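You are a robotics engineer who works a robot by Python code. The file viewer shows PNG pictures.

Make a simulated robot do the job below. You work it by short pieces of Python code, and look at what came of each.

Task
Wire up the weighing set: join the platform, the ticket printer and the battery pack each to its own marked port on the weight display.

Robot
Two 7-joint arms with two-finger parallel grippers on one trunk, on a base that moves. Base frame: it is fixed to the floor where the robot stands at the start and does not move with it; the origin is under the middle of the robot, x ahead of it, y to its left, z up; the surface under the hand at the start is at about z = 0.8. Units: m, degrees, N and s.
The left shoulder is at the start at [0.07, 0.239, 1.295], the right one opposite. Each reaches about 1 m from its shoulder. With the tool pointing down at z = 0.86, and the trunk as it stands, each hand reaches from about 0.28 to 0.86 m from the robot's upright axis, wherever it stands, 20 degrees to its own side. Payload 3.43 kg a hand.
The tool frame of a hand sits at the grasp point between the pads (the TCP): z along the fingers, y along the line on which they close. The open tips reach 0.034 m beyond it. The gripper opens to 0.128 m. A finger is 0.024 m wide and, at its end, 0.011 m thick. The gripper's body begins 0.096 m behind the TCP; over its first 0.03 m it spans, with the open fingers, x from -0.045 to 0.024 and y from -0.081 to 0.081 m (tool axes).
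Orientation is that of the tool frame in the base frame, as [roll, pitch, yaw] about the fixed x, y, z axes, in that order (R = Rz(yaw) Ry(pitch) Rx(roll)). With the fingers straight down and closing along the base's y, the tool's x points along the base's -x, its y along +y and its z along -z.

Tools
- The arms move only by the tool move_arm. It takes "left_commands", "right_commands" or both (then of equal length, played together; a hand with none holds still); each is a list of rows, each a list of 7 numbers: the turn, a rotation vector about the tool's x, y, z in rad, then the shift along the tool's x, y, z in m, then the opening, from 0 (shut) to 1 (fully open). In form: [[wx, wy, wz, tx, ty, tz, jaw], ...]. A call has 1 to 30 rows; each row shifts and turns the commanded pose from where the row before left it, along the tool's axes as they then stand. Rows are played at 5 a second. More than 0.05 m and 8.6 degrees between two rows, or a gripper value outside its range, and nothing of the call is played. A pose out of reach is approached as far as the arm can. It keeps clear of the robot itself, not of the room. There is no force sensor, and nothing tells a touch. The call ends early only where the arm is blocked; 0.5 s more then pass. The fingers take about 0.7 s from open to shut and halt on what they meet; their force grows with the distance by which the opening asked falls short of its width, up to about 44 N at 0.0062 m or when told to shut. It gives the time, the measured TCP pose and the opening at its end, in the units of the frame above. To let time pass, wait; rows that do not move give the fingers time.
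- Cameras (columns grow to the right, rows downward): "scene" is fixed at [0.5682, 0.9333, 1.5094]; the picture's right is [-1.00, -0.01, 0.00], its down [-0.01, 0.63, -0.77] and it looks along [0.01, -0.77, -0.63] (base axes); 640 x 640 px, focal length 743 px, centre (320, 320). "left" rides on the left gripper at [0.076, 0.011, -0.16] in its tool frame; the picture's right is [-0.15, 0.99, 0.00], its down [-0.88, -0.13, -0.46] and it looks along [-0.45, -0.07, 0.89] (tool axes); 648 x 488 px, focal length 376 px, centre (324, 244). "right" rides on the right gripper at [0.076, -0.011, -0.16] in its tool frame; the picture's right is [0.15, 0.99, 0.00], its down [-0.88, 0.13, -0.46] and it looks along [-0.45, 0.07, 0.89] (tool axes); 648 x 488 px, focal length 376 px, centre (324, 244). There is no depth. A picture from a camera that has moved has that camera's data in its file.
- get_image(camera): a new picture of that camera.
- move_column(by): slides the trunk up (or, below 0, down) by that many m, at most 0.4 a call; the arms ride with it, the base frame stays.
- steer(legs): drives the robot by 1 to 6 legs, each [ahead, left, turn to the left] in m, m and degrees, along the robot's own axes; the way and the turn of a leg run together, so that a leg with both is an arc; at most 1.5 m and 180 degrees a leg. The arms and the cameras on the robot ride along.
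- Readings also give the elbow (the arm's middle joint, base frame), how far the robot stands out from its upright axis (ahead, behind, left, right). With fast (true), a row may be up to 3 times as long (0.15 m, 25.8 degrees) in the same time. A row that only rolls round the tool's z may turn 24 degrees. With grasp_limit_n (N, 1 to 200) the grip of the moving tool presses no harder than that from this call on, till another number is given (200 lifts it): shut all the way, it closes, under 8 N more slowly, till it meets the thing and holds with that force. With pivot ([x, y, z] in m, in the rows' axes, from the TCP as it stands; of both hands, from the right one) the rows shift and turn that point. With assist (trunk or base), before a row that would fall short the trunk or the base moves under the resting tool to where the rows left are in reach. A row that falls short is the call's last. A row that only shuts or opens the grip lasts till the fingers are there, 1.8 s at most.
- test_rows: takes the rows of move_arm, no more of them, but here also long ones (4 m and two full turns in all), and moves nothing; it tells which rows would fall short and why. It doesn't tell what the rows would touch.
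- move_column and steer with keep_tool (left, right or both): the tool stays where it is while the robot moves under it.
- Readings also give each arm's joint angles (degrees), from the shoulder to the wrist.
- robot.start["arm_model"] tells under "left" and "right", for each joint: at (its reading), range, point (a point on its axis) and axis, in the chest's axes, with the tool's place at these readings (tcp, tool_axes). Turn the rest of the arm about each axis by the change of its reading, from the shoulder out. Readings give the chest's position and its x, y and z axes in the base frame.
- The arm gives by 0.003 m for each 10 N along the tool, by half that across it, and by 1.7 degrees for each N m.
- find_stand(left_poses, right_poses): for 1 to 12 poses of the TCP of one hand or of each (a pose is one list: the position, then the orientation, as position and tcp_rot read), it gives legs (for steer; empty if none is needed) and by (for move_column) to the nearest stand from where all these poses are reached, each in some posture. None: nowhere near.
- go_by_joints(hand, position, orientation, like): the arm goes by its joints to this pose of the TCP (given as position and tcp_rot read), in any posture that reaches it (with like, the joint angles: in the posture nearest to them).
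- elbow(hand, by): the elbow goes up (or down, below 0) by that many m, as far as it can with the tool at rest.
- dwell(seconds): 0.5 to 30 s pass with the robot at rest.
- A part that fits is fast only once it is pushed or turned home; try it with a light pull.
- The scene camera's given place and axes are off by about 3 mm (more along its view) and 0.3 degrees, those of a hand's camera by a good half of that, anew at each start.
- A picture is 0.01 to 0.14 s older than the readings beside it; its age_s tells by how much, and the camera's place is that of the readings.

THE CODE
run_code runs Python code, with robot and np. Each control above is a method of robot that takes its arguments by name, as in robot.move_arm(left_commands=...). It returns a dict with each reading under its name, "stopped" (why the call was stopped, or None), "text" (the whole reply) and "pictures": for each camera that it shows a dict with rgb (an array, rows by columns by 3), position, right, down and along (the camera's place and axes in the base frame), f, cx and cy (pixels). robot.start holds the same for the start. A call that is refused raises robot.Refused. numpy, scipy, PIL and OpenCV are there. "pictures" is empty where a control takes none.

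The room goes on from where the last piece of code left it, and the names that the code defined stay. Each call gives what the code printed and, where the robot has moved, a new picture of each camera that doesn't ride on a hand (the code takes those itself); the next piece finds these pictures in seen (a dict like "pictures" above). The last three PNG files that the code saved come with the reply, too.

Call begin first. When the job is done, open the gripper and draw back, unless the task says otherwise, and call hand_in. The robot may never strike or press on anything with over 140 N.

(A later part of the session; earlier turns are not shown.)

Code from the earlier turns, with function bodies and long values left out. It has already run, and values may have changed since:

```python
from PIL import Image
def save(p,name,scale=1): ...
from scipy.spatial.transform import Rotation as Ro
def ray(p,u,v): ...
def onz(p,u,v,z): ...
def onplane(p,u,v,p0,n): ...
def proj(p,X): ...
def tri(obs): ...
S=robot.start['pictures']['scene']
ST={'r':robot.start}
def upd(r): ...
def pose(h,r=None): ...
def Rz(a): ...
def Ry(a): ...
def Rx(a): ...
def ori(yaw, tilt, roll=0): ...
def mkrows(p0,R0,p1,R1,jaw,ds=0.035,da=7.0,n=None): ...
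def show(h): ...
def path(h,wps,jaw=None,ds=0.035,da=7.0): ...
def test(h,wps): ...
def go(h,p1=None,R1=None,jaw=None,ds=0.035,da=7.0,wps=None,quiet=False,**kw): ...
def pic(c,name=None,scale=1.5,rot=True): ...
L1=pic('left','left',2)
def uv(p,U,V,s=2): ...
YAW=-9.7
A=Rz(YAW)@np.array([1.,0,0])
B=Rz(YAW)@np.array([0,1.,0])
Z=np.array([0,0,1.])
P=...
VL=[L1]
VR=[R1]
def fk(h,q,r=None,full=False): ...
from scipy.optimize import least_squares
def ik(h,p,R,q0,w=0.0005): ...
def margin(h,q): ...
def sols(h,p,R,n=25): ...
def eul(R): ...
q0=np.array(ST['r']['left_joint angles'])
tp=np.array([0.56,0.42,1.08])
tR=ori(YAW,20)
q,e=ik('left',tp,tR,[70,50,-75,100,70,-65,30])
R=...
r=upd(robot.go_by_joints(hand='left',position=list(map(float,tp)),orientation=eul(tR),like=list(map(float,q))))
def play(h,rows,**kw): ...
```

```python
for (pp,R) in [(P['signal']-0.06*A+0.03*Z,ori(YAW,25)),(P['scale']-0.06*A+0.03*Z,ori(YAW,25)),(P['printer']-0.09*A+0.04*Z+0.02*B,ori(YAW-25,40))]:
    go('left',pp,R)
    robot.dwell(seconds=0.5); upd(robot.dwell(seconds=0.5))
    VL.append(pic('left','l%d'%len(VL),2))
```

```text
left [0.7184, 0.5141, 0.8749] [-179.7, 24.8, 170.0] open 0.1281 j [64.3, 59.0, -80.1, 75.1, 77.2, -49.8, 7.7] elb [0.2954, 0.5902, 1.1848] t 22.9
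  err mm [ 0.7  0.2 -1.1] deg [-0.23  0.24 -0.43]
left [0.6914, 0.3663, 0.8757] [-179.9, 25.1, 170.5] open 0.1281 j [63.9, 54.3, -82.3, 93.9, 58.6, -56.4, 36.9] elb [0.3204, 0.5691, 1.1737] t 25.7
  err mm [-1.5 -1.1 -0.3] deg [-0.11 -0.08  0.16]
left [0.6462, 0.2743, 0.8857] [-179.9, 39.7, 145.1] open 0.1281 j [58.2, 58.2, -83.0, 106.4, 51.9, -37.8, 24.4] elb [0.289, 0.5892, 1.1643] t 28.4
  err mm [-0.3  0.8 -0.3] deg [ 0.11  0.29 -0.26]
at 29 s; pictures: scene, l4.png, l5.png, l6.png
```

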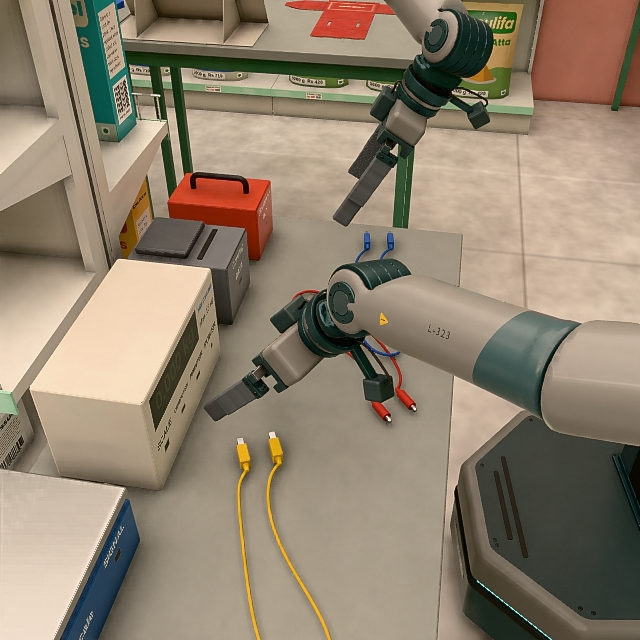

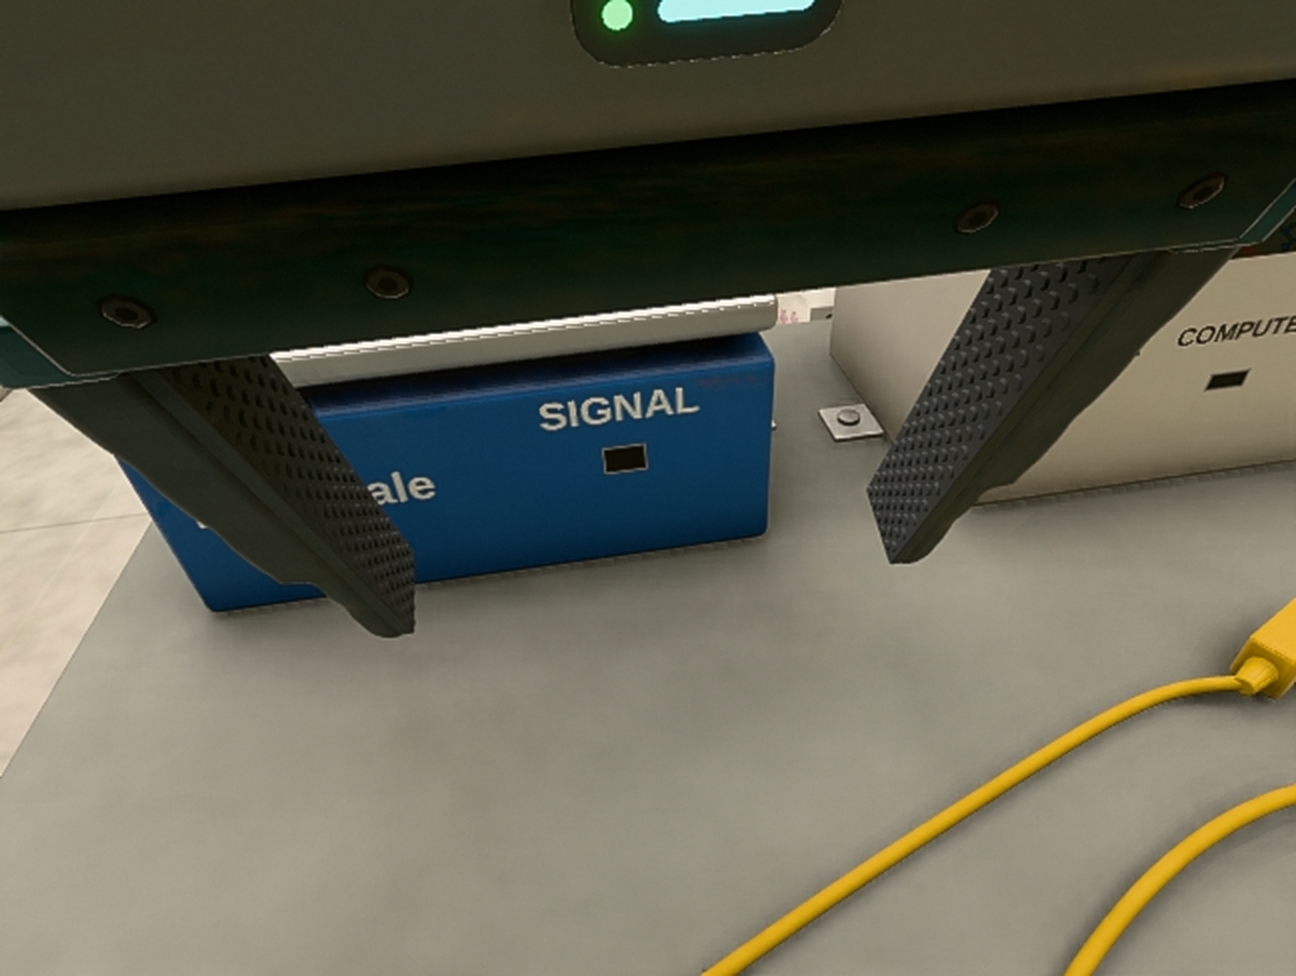

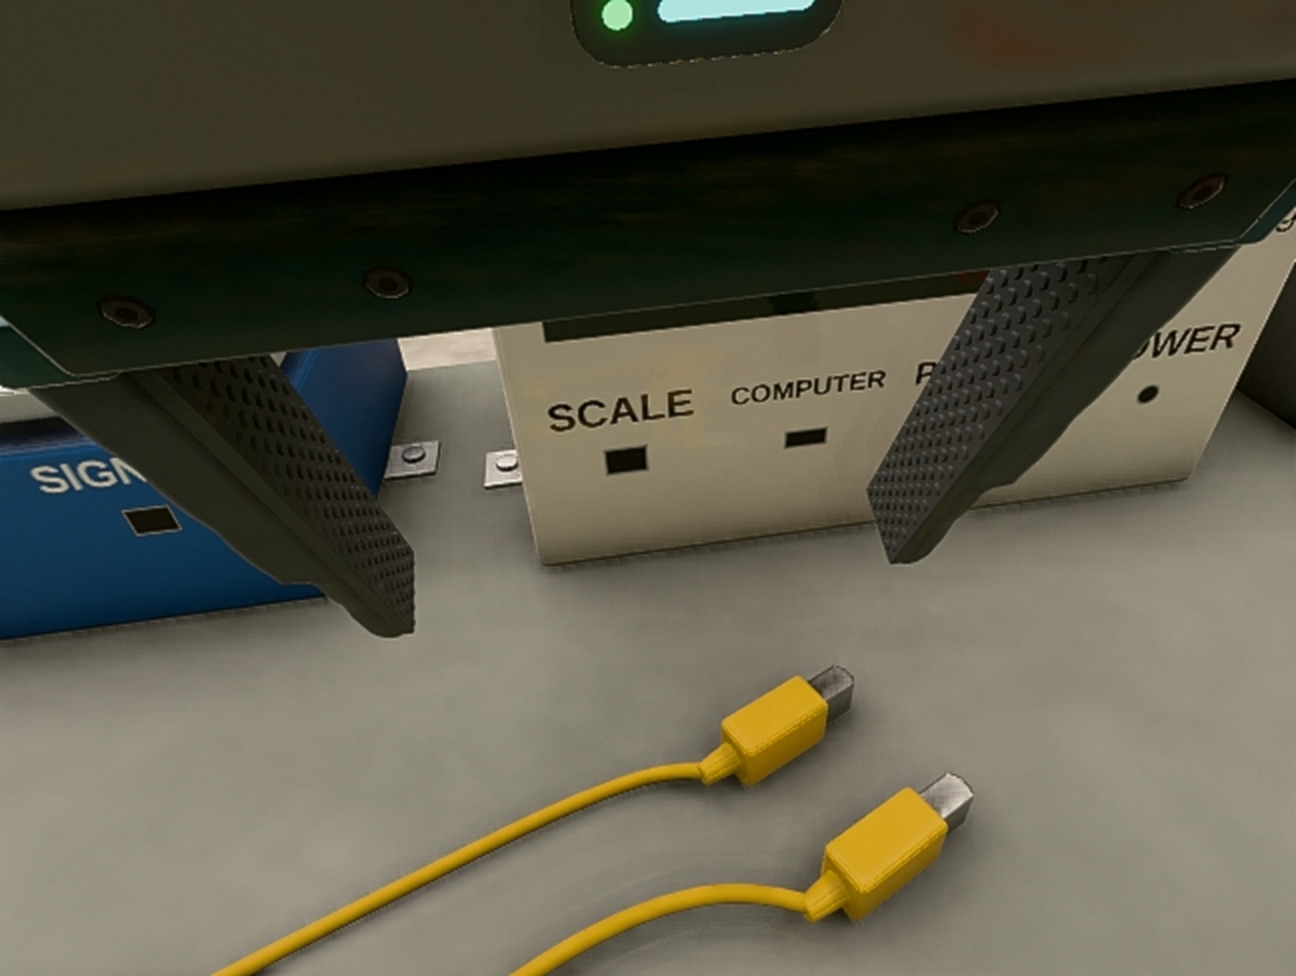

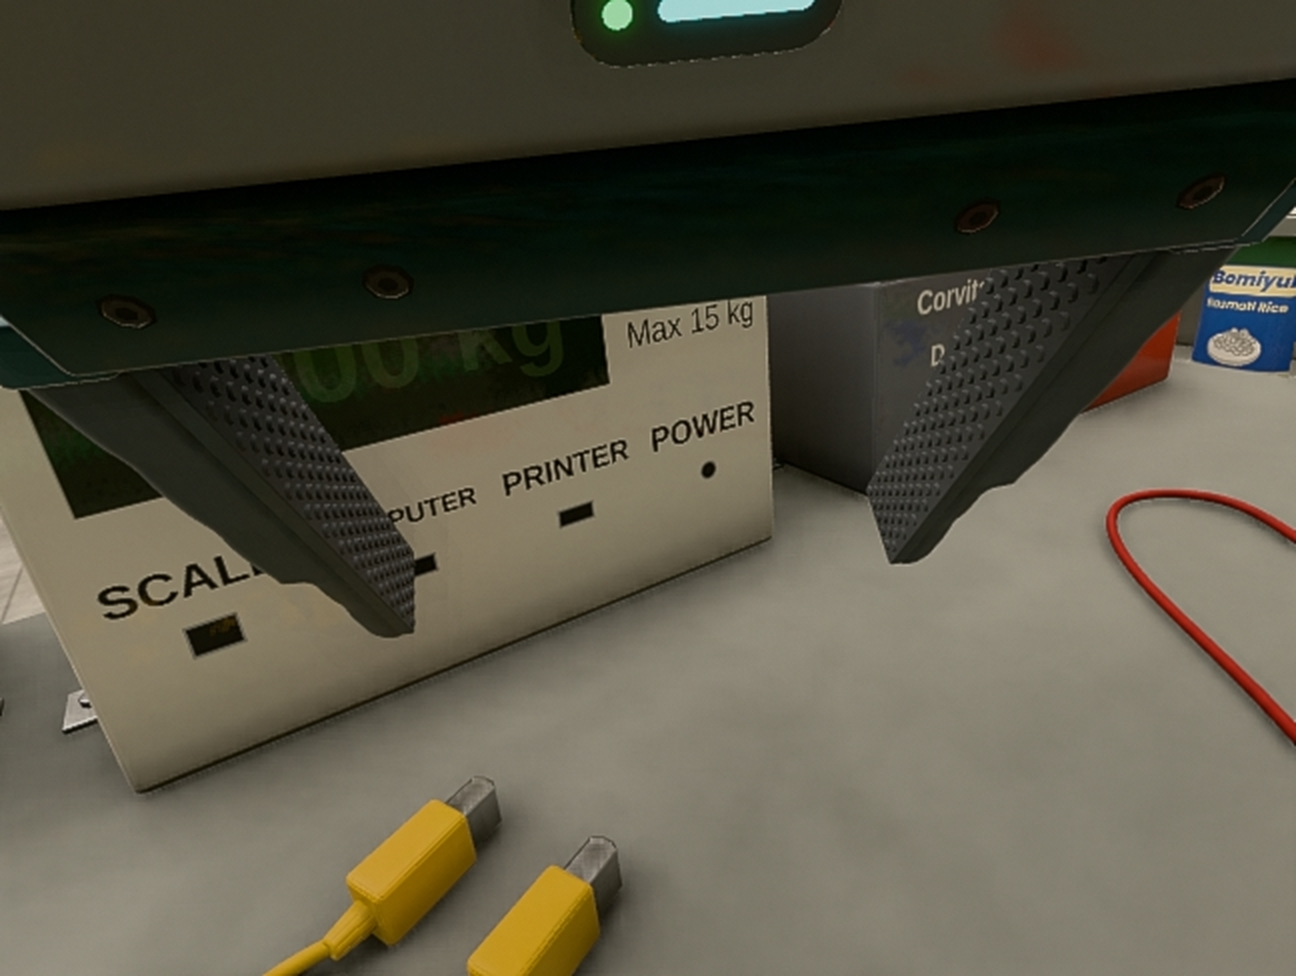

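```python
go('left',[0.58,0.50,1.0],ori(YAW-25,25))
wps=[(P['out']-0.06*A+0.03*Z,ori(YAW,25)),(P['data']-0.06*A+0.03*Z,ori(YAW,25)),((P['power']+P['printer'])/2-0.06*A+0.03*Z,ori(YAW,25))]
test('right',wps)
```

```text
left [0.5798, 0.4986, 1.0015] [179.7, 25.2, 145.1] open 0.1281 j [70.0, 79.7, -79.0, 103.0, 90.0, -57.5, -13.6] elb [0.1737, 0.6544, 1.2654] t 31.6
  err mm [-0.2 -1.4  1.5] deg [ 0.11 -0.32 -0.07]
every row is in reach
at 32 s; pictures: scene
```

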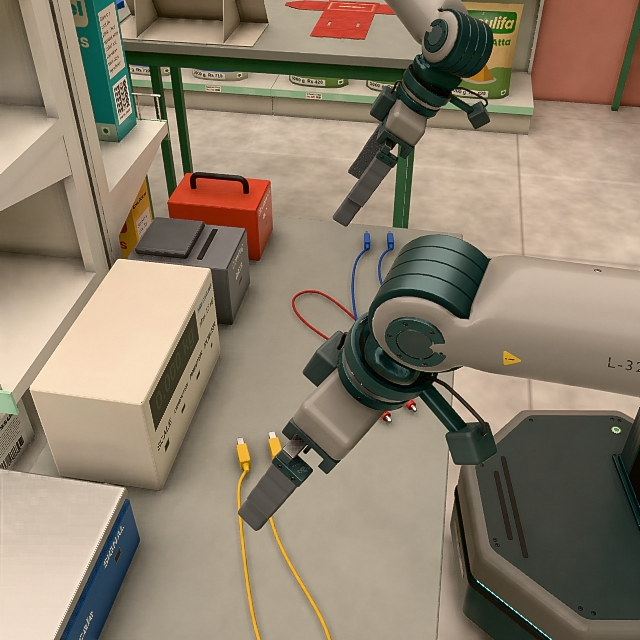

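```python
def settle(): return upd(robot.dwell(seconds=0.5))
for (pp,R) in wps:
    go('right',pp,R);settle()
    VR.append(pic('right','r%d'%len(VR),2))
```

```text
right [0.6079, -0.1188, 0.8782] [-179.9, 25.0, 170.3] open 0.128 j [81.7, 27.3, -112.5, 109.6, -133.1, 73.2, -74.3] elb [0.4591, -0.4108, 1.2277] t 33.1
  err mm [-1.9 -0.8  2.4] deg [-0.09  0.02 -0.04]
right [0.6392, 0.0444, 0.8749] [-179.9, 25.0, 170.7] open 0.128 j [79.4, 6.4, -108.2, 90.2, -127.1, 75.5, -75.6] elb [0.4893, -0.2583, 1.2084] t 35.7
  err mm [ 1.7  0.9 -1.1] deg [-0.09  0.01  0.36]
right [0.6664, 0.219, 0.876] [179.9, 24.9, 170.4] open 0.128 j [76.0, -18.9, -105.6, 54.0, -120.8, 72.6, -87.2] elb [0.4511, -0.072, 1.1951] t 38.1
  err mm [-1.2 -0.3  0. ] deg [0.11 0.08 0.14]
at 39 s; pictures: scene, r1.png, r2.png, r3.png
```

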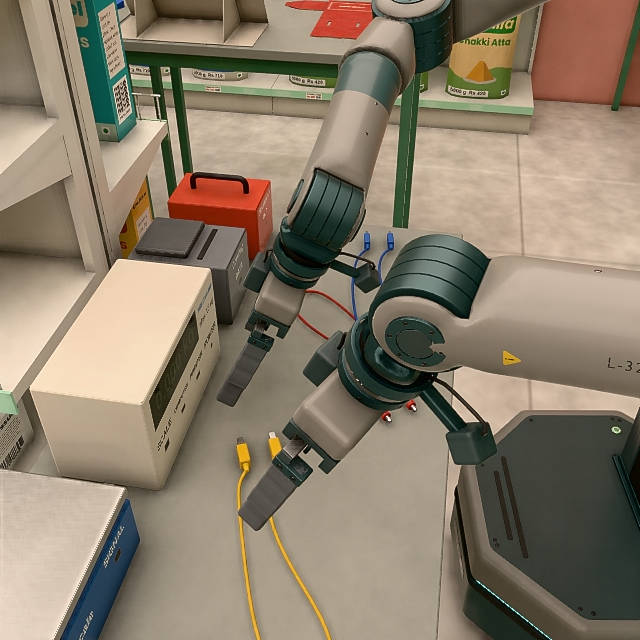

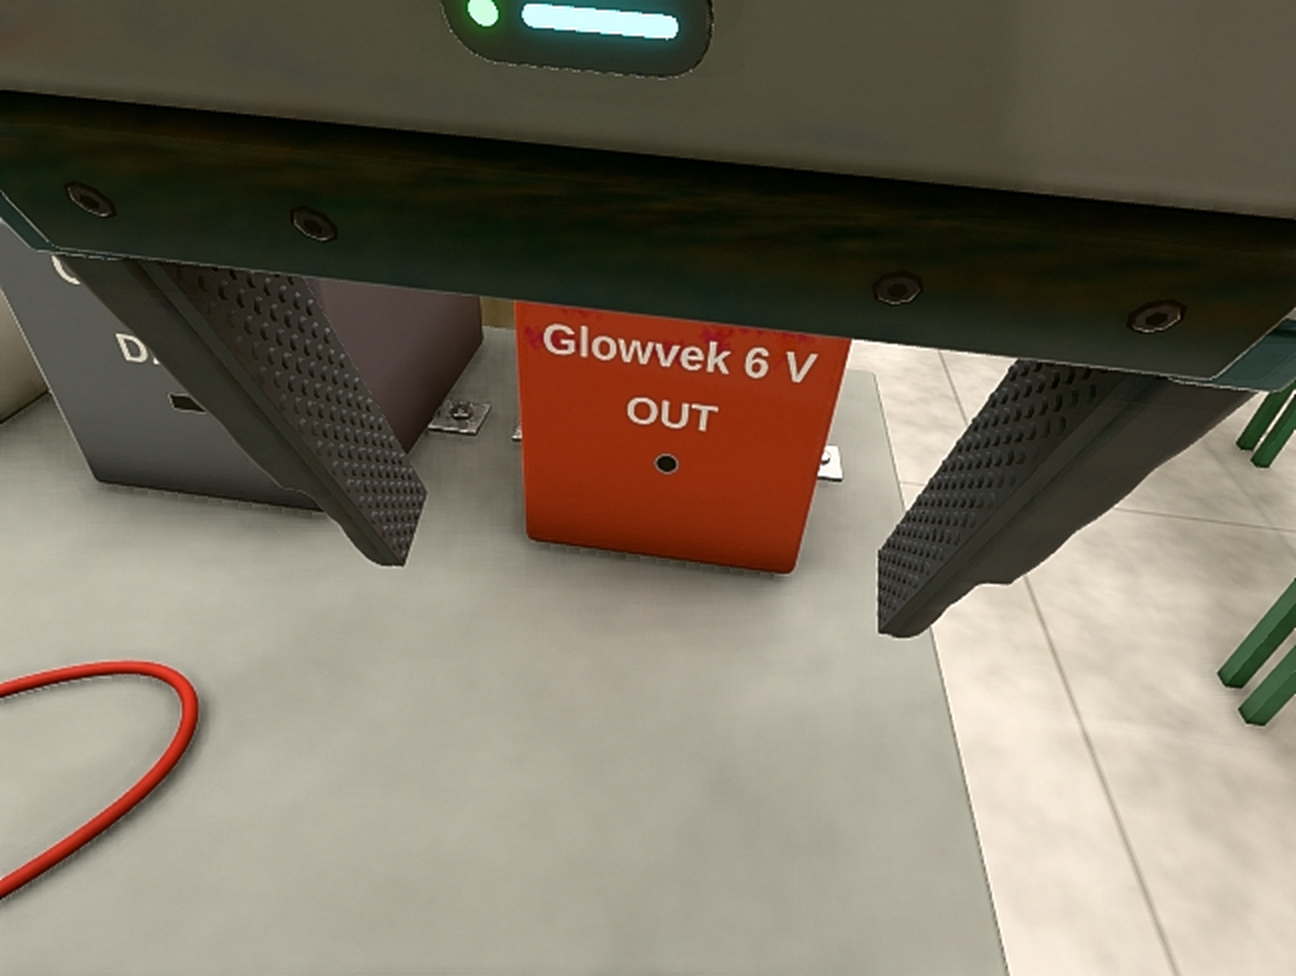

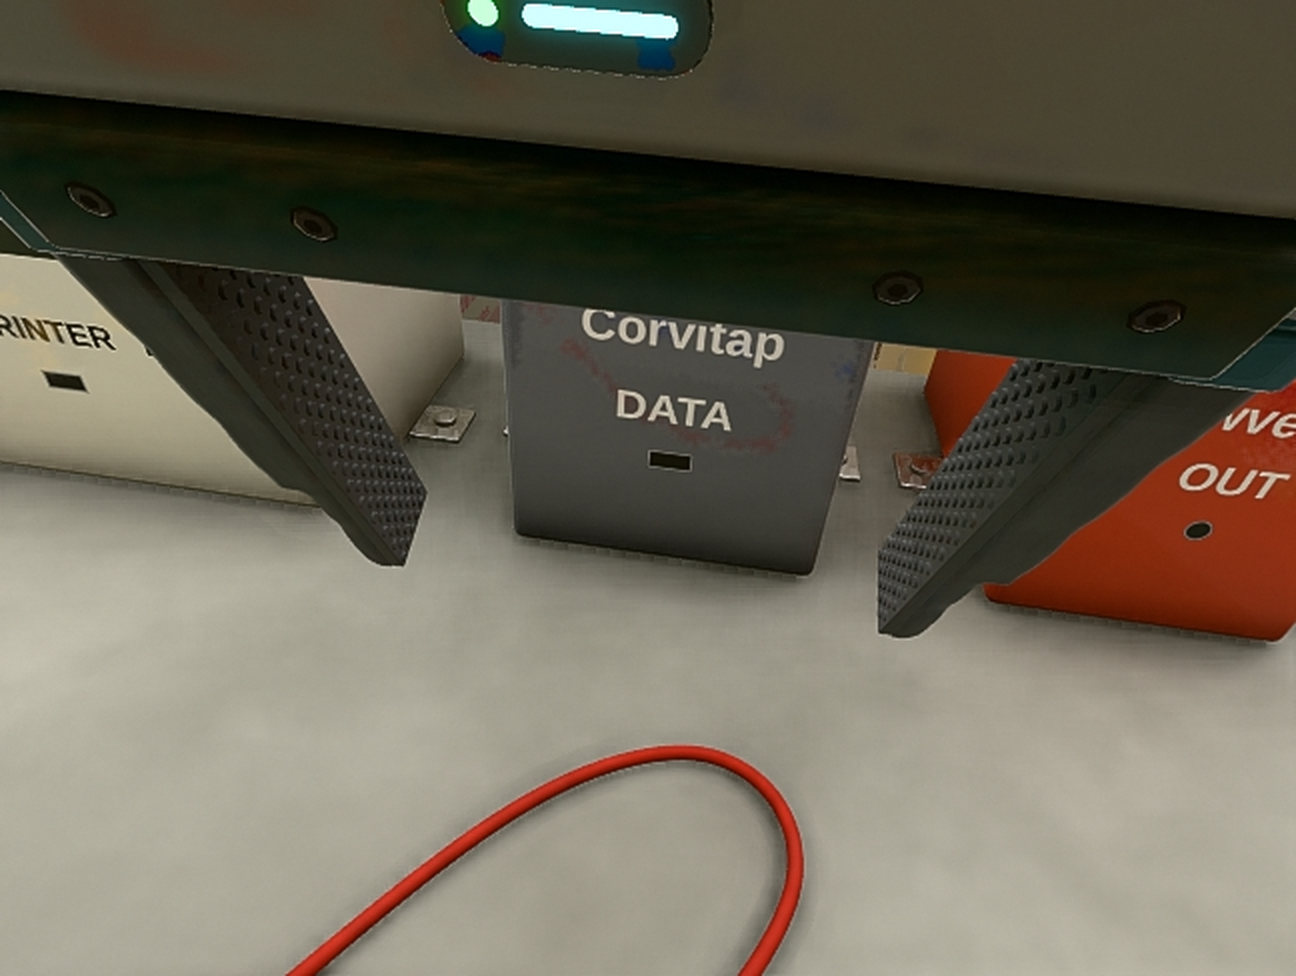

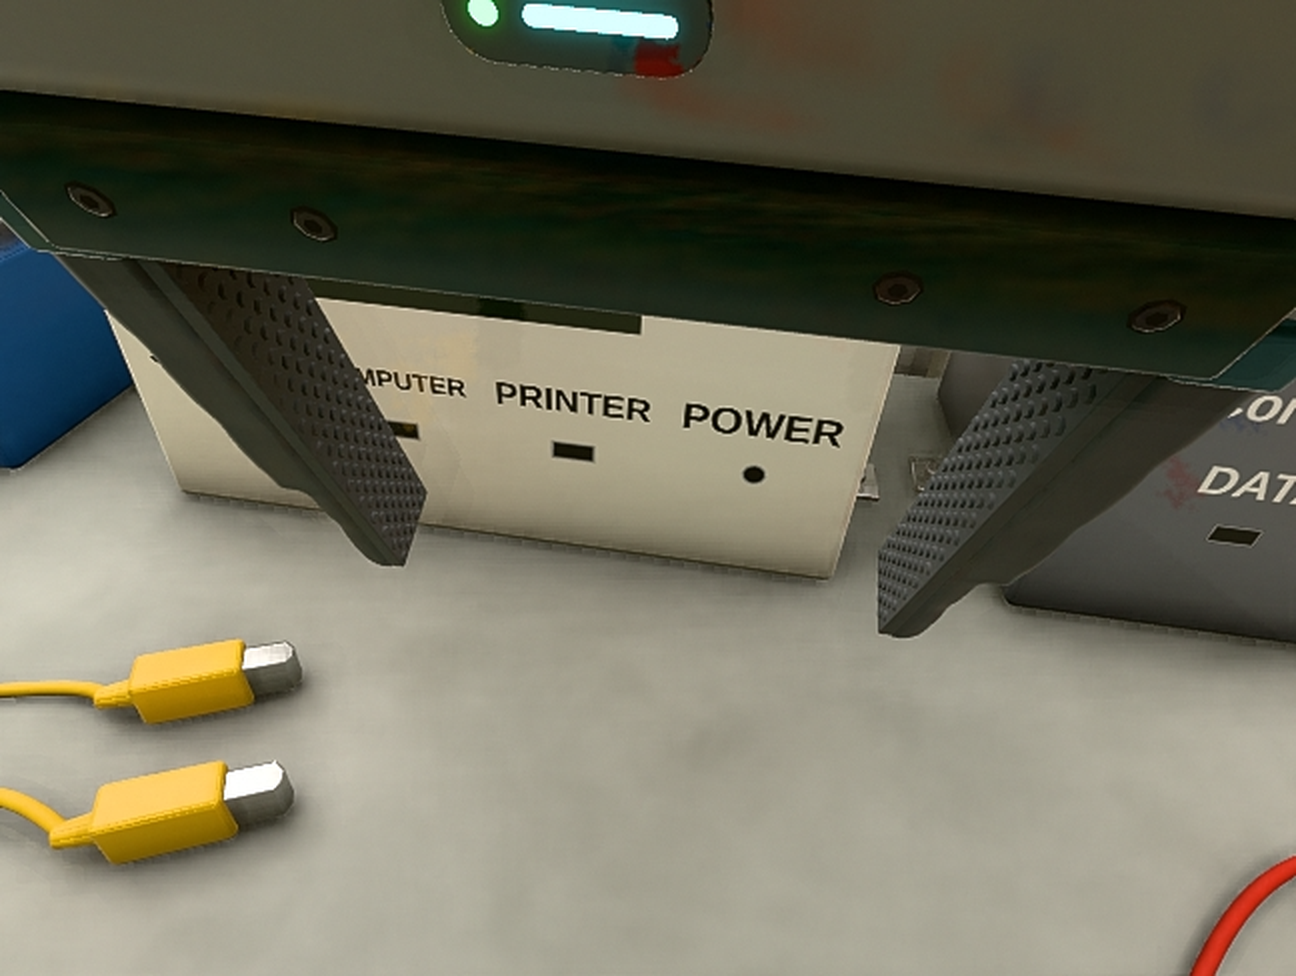

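```python
import cv2
from scipy import ndimage as ndi
PS=dict(signal=(0.0135,0.0105),scale=(0.0135,0.0105),computer=(0.0135,0.0065),printer=(0.0135,0.0065),data=(0.0135,0.0065),power=(0.007,0.007),out=(0.007,0.007))
def rectify(p,c,ex,ey,hw,hh,res=0.0001):
    xs=np.arange(-hw,hw+1e-9,res);ys=np.arange(-hh,hh+1e-9,res)
    X=c[None,None]+xs[None,:,None]*ex+ys[:,None,None]*ey
    M=np.linalg.inv(np.array([p['right'],p['down'],p['along']]).T)
    C=(X-np.array(p['position']))@M.T
    u=p['cx']+p['f']*C[...,0]/C[...,2]-0.5;v=p['cy']+p['f']*C[...,1]/C[...,2]-0.5
    return cv2.remap(p['rgb'],u.astype(np.float32),v.astype(np.float32),cv2.INTER_CUBIC),xs,ys
def findport(p,name):
    u=proj(p,P[name])
    if not(12<u[0]<636 and 12<u[1]<476) or np.dot(P[name]-p['position'],p['along'])<0: return None
    im,xs,ys=rectify(p,P[name],-B,-Z,0.014,0.012,0.0002)
    g=im.astype(float).max(2)
    bg=np.median(g);lo=np.percentile(g,2)
    m=g<(lo+0.5*(bg-lo));lab,n=ndi.label(m)
    k=lab[len(ys)//2,len(xs)//2]
    if k==0: return None
    mm=ndi.binary_fill_holes(lab==k)
    if mm[0].any() or mm[-1].any() or mm[:,0].any() or mm[:,-1].any(): return None
    yy,xx=np.nonzero(mm);cx=xs[xx].mean();cy=ys[yy].mean()
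    w=xs[xx].std()*np.sqrt(12);h=ys[yy].std()*np.sqrt(12)
    X=P[name]-B*cx-Z*cy
    return proj(p,X),(cx,cy,w,h),im
OBS=[];tiles=[]
for cam,V in(('left',VL),('right',VR)):
    for i,p in enumerate(V):
        p['cam']=cam
        for n in P:
            f=findport(p,n)
            if f is not None:
                print(cam,i,n,np.round(np.array(f[1])*1000,2));OBS.append((p,n,f[0]));im=f[2].copy();cv2.putText(im,'%s%d %s'%(cam[0],i,n),(2,12),0,0.4,(0,255,0));tiles.append(im)
def sheet(tiles,name,nc=7):
    while len(tiles)%nc: tiles=tiles+[np.zeros_like(tiles[0])]
    Image.fromarray(np.vstack([np.hstack(tiles[i:i+nc]) for i in range(0,len(tiles),nc)])).save(name+'.png')
sheet(tiles,'t')
```

```text
left 0 signal [ 1.07 -0.01  7.85  7.65]
left 0 scale [-0.1   0.17 13.12  8.99]
left 0 computer [-0.77  0.3  13.36  5.49]
left 0 printer [-1.01  0.01 13.31  5.63]
left 0 data [-0.62 -0.36 12.46  5.1 ]
left 1 signal [-0.95 -0.85 12.38  8.34]
left 1 scale [ 0.33 -0.97  1.52  2.59]
left 1 printer [-2.94 -1.18 13.23  5.77]
left 2 signal [-0.24 -0.99 12.43  8.41]
left 2 scale [-0.19 -1.26 13.04  9.13]
left 2 printer [-1.75 -1.6  13.28  5.77]
left 3 signal [-0.63  0.74 12.42  8.45]
left 3 scale [-0.21  0.78 13.21  9.34]
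left 3 power [-1.87  0.51  5.77  5.77]
left 4 signal [-1.2  -2.01 12.37  8.39]
left 4 computer [-3.53 -1.99 13.23  5.79]
left 5 signal [ 0.87 -1.02 12.41  8.4 ]
left 5 scale [ 0.5  -1.25 13.08  9.15]
left 5 computer [-0.59 -1.19 13.36  5.79]
left 5 power [-1.82 -1.71  5.89  5.77]
left 6 scale [ 1.18  0.22 13.07  9.23]
left 6 computer [2.75 0.2  8.08 5.16]
left 6 printer [-0.15  0.01 13.29  5.78]
left 6 power [-0.48 -0.14  5.84  5.74]
right 0 printer [-0.19  0.94 13.48  5.79]
right 0 power [-0.18  0.79  5.82  5.58]
right 0 data [ 0.4   0.67 12.3   4.71]
right 0 out [0.22 0.28 5.31 5.19]
right 1 data [-0.32 -0.41  9.16  4.98]
right 1 out [ 0.18 -1.25  5.47  5.35]
right 2 printer [-0.92  0.06 13.4   5.82]
right 2 data [-1.44 -0.6  12.57  5.02]
right 3 printer [-1.76  0.44 13.3   5.85]
right 3 power [-2.38  0.21  5.89  5.68]
right 3 data [-3.22 -0.17 12.3   4.8 ]
at 39 s; pictures: t.png
```

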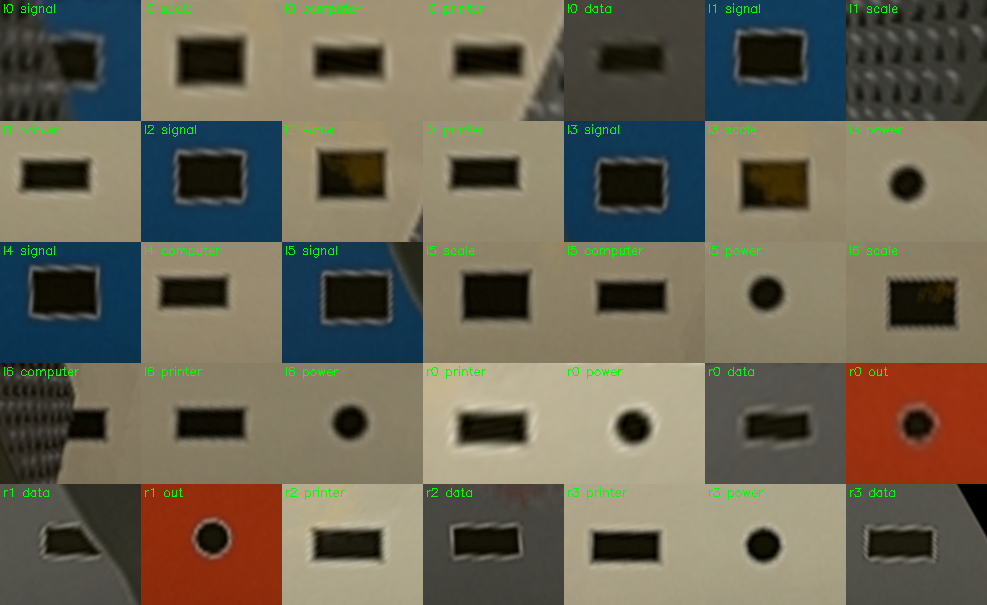

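```python
bad=[(id(VL[0]),'signal'),(id(VL[1]),'scale'),(id(VL[6]),'computer'),(id(VR[1]),'data')]
OBS=[o for o in OBS if (id(o[0]),o[1]) not in bad]
def camM(p):
    M=np.array([p['right'],p['down'],p['along']]).T
    U,_,Vt=np.linalg.svd(M);return U@Vt
def corr(p,m,e=None):
    # m: mount correction in camera axes (t mm, r mrad); e: pose noise (base axes, about the TCP)
    M=camM(p);o=np.array(p['position'])+M@m[:3]*1e-3;M=M@Ro.from_rotvec(m[3:]*1e-3).as_matrix()
    if e is not None:
        dR=Ro.from_rotvec(e[3:]*1e-3).as_matrix();c=p['tcp'][0]
        o=c+dR@(o-c)+e[:3]*1e-3;M=dR@M
    q=dict(p);q.update(position=o,right=M[:,0],down=M[:,1],along=M[:,2]);return q
def BA(OBS,P,verbose=True):
    names=list(dict.fromkeys(o[1] for o in OBS));pics=list({id(o[0]):o[0] for o in OBS}.values());ix={id(p):i for i,p in enumerate(pics)}
    nP=len(names)
    def unpack(x):
        return {n:P[n]+x[3*i:3*i+3]*1e-3 for i,n in enumerate(names)},{'left':x[3*nP:3*nP+6],'right':x[3*nP+6:3*nP+12]},x[3*nP+12:].reshape(-1,6)
    def f(x):
        Q,m,E=unpack(x);cp=[corr(p,m[p['cam']],E[i]) for i,p in enumerate(pics)]
        r=[(proj(cp[ix[id(p)]],Q[n])-u)/(0.15 if n in PS else 0.5) for p,n,u in OBS]
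        r+=[m[c]/[1.7,1.7,1.7,3,3,3] for c in m]+[(E/[0.6,0.6,0.6,2,2,2]).ravel()]
        zs=np.array([Q[n][2] for n in PS]);r.append((zs-zs.mean())/0.0003)
        d=np.array([Q[n] for n in('scale','computer','printer','power')]);r.append((d[:-2]-2*d[1:-1]+d[2:]).ravel()/0.0001)
        return np.concatenate(r)
    s=least_squares(f,np.zeros(3*nP+12+6*len(pics)));Q,m,E=unpack(s.x)
    sd=np.sqrt(np.diag(np.linalg.inv(s.jac.T@s.jac)))
    if verbose:
        print('cost',2*s.cost,'n',len(s.fun)-len(s.x))
        for i,n in enumerate(names): print(n,Q[n],np.round(sd[3*i:3*i+3],2))
        print({k:np.round(v,2) for k,v in m.items()},np.round(sd[3*nP:3*nP+12],2));print('E rms',np.round(np.sqrt((E**2).mean(0)),2),'px',np.abs(s.fun[:2*len(OBS)]).max()*0.15)
    return Q,m,{id(p):E[i] for i,p in enumerate(pics)}
Q,MNT,EE=BA(OBS,P)
d=Q['scale']-Q['power'];print(np.degrees(np.arctan2(-d[0],d[1])),np.linalg.norm(d)/3)
for n in Q: print(n,np.dot(Q[n]-Q['power'],A),np.dot(Q[n]-Q['power'],B))
```

```text
cost 17.42147570596749 n 54
scale [0.7544 0.3575 0.8447] [1.23 1.13 1.27]
computer [0.7443 0.2984 0.8447] [1.19 1.14 1.27]
printer [0.7342 0.2392 0.8448] [1.18 1.17 1.27]
data [0.699  0.0323 0.8448] [1.2  1.27 1.27]
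signal [0.7794 0.5055 0.8448] [1.36 1.22 1.28]
power [0.7241 0.1801 0.8448] [1.18 1.21 1.27]
out [ 0.6714 -0.1304  0.8448] [1.44 1.38 1.3 ]
{'left': array([ 0.96, -0.84,  0.13, -1.  ,  0.58,  1.25]), 'right': array([-1.33, -0.26, -0.69, -1.48, -0.92,  0.74])} [1.09 1.2  1.03 2.26 1.73 1.47 1.24 1.23 1.12 2.54 1.81 1.64]
E rms [0.33 0.33 0.4  0.63 0.56 0.52] px 0.05743673153136797
-9.675740298982896 0.060001088834962156
scale -7.621547265761544e-05 0.1800032346993698
computer -4.4429939872164814e-05 0.11999850903510575
printer -1.9508807998896635e-05 0.059994118509461125
data 0.0001703314933615245 -0.1499450603846332
signal -0.00027859395157821265 0.33002780843567686
power 0.0 0.0
out 0.00037885459110211656 -0.314902032470687
at 39 s; pictures: none, as the robot has not moved
```

```python
YAW=-9.68
A=Rz(YAW)@np.array([1.,0,0]);B=Rz(YAW)@np.array([0,1.,0])
off=dict(power=0,printer=0.06,computer=0.12,scale=0.18,signal=0.33,data=-0.15,out=-0.315)
P={n:Q['power']+B*o for n,o in off.items()}
def cp(p): return corr(p,MNT[p['cam']],EE.get(id(p)))
def crop(p,u,v,hw,hh,s,name=None,marks=(),grid=10,lines=()):
    # upright (180 deg turned for hand cams) zoom with ticks in ORIGINAL pixel coords
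    u0=int(round(u-hw));v0=int(round(v-hh))
    im=np.array(Image.fromarray(p['rgb']).crop((u0,v0,u0+2*hw,v0+2*hh)).resize((2*hw*s,2*hh*s),Image.BICUBIC))
    flip=p.get('cam') in('left','right')
    if flip: im=np.ascontiguousarray(im[::-1,::-1])
    def T(a,b):
        x=(a-u0)*s;y=(b-v0)*s
        return ((2*hw*s-x,2*hh*s-y) if flip else (x,y))
    I=lambda t:(int(round((t[0]-0.5)*16)),int(round((t[1]-0.5)*16)))
    if grid:
        for a in range((u0//grid+1)*grid,u0+2*hw,grid):
            x=int(T(a,0)[0]);cv2.line(im,(x,0),(x,8),(0,255,0));cv2.putText(im,str(a),(x-12,20),0,0.38,(0,255,0))
        for b in range((v0//grid+1)*grid,v0+2*hh,grid):
            y=int(T(0,b)[1]);cv2.line(im,(0,y),(8,y),(0,255,0));cv2.putText(im,str(b),(10,y+4),0,0.38,(0,255,0))
    for m in marks: cv2.circle(im,I(T(*m)),40,(255,0,255),1,cv2.LINE_AA,4)
    for a,b,c in lines: cv2.line(im,I(T(*a)),I(T(*b)),c,1,cv2.LINE_AA,4)
    if name: Image.fromarray(im).save(name+'.png')
    return im
def topview(p,c,z,yaw=0,hw=0.04,hh=0.04,res=0.0002):
    ex=Rz(yaw)@np.array([0,-1.,0]);ey=Rz(yaw)@np.array([-1.,0,0])
    im,xs,ys=rectify(p,np.array([c[0],c[1],z]),ex,ey,hw,hh,res);im=im.copy()
    for k in range(-int(hw*100),int(hw*100)+1):
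        x=int(round((k*0.01+hw)/res));cv2.line(im,(x,0),(x,8),(0,255,0));cv2.line(im,(x,im.shape[0]-9),(x,im.shape[0]),(0,255,0))
    for k in range(-int(hh*100),int(hh*100)+1):
        y=int(round((k*0.01+hh)/res));cv2.line(im,(0,y),(8,y),(0,255,0));cv2.line(im,(im.shape[1]-9,y),(im.shape[1],y),(0,255,0))
    cv2.drawMarker(im,(int(round(hw/res)),int(round(hh/res))),(255,0,255),0,10)
    return im
c=[0.647,0.338]
sheet([topview(cp(p),c,z,-90) for z in (0.814,0.818) for p in (VL[2],VL[5],VR[3])],'t',3)
crop(VR[3],648-170/2,488-750/2,80,65,7,'c')
```

```text
at 39 s; pictures: t.png, c.png
```

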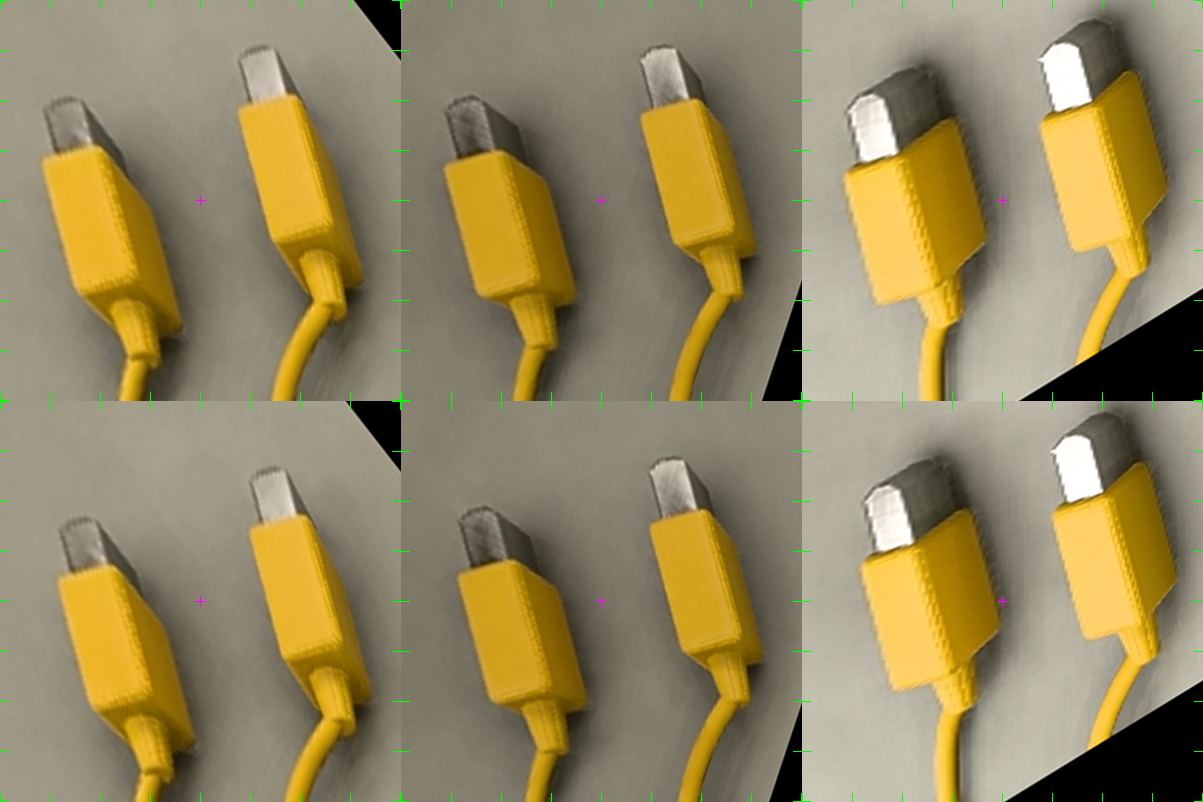

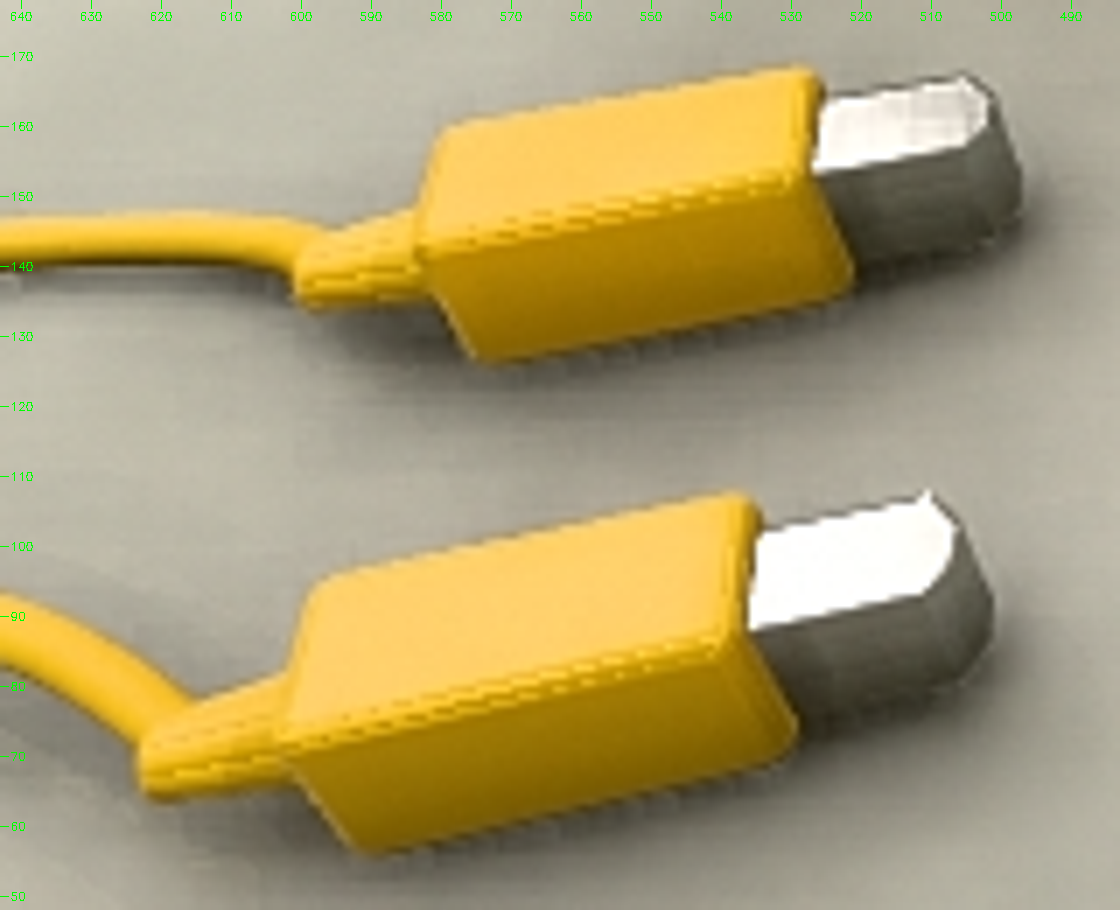

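```python
wps=[([0.56,0.0,0.93],ori(YAW,15)),([0.48,-0.125,0.885],ori(YAW,5))]
test('right',wps+[([0.477,-0.125,0.885],ori(-90,10))])
go('right',wps=wps);settle()
VR.append(pic('right','r%d'%len(VR),2))
```

```text
every row is in reach
right [0.4788, -0.125, 0.8852] [-179.6, 5.0, 170.0] open 0.128 j [78.8, 32.9, -106.9, 121.3, -115.6, 77.2, -76.5] elb [0.4382, -0.4476, 1.2154] t 42.7
  err mm [-1.2  0.   0.2] deg [-0.39  0.07 -0.35]
at 43 s; pictures: scene, r4.png
```

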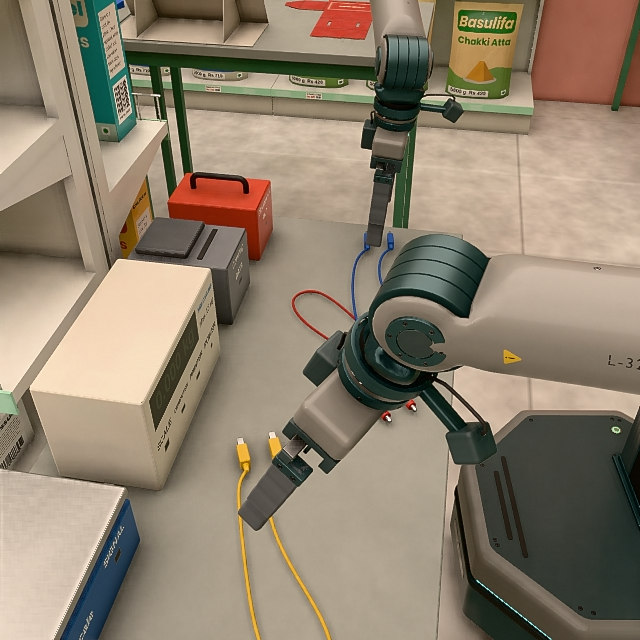

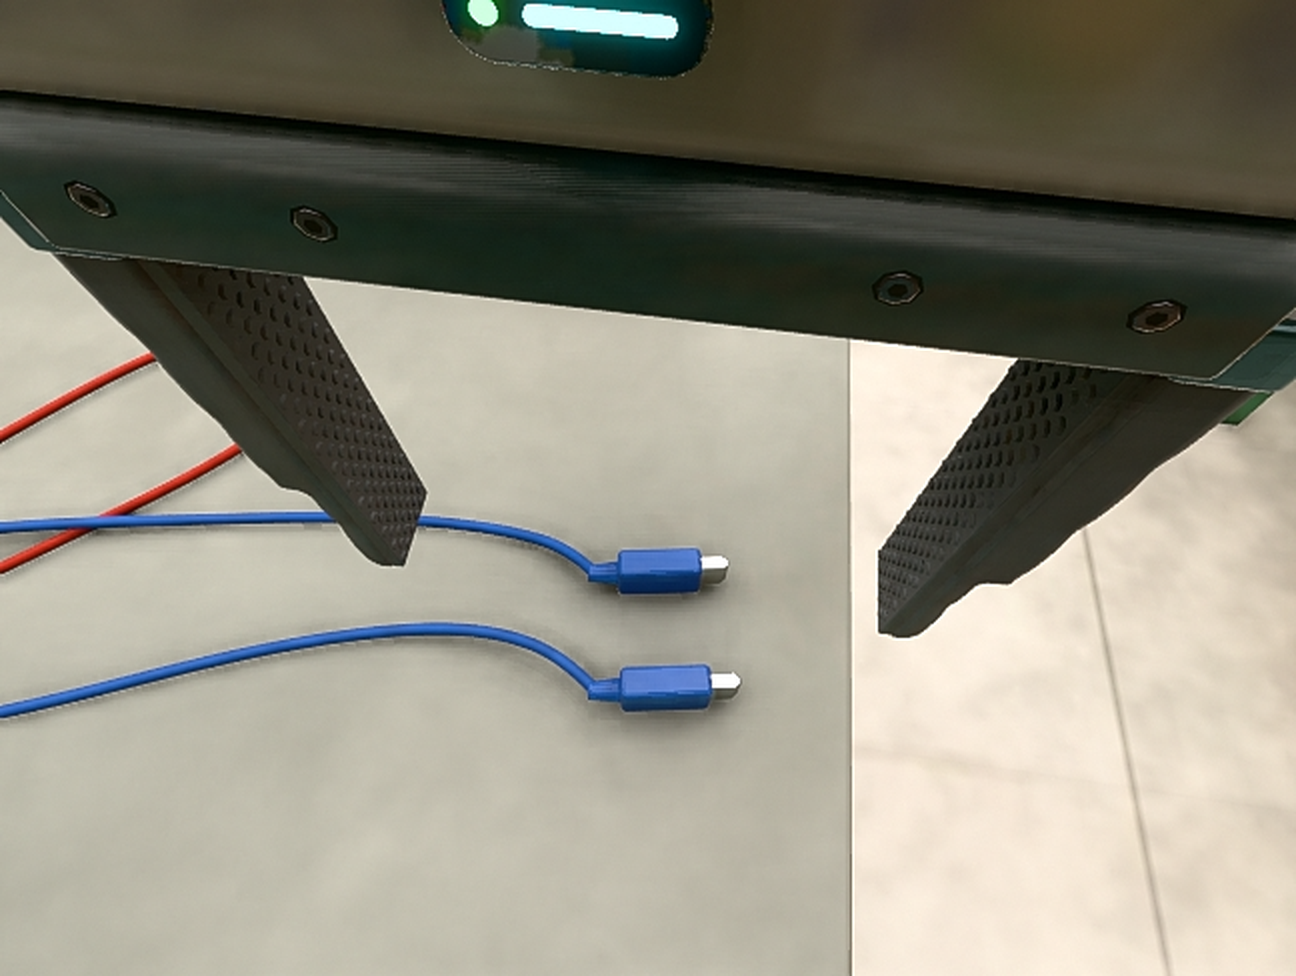

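```python
go('right',[0.477,-0.125,0.875],ori(-90,10));settle()
VR.append(pic('right','r%d'%len(VR),2))
c=[0.477,-0.122]
sheet([topview(cp(p),c,z,-90) for z in (0.812,0.816) for p in (VR[4],VR[5])],'t',2)
crop(VR[4],648-660/2,488-630/2,55,55,9,'c')
```

```text
right [0.479, -0.1259, 0.8745] [180.0, 10.1, 90.2] open 0.128 j [70.2, 29.0, -96.5, 115.5, -113.2, 93.2, -1.4] elb [0.4351, -0.4186, 1.1581] t 46.2
  err mm [ 2.  -0.9 -0.5] deg [-0.1 -0.   0.2]
Traceback (most recent call last):
  File "code18", line 5, in <module>
    sheet([topview(cp(p),c,z,-90) for z in (0.812,0.816) for p in (VR[4],VR[5])],'t',2)
                   ~~^^^
  File "code16", line 6, in cp
    def cp(p): return corr(p,MNT[p['cam']],EE.get(id(p)))
                                 ~^^^^^^^
KeyError: 'cam'
at 47 s; pictures: scene, r5.png
```

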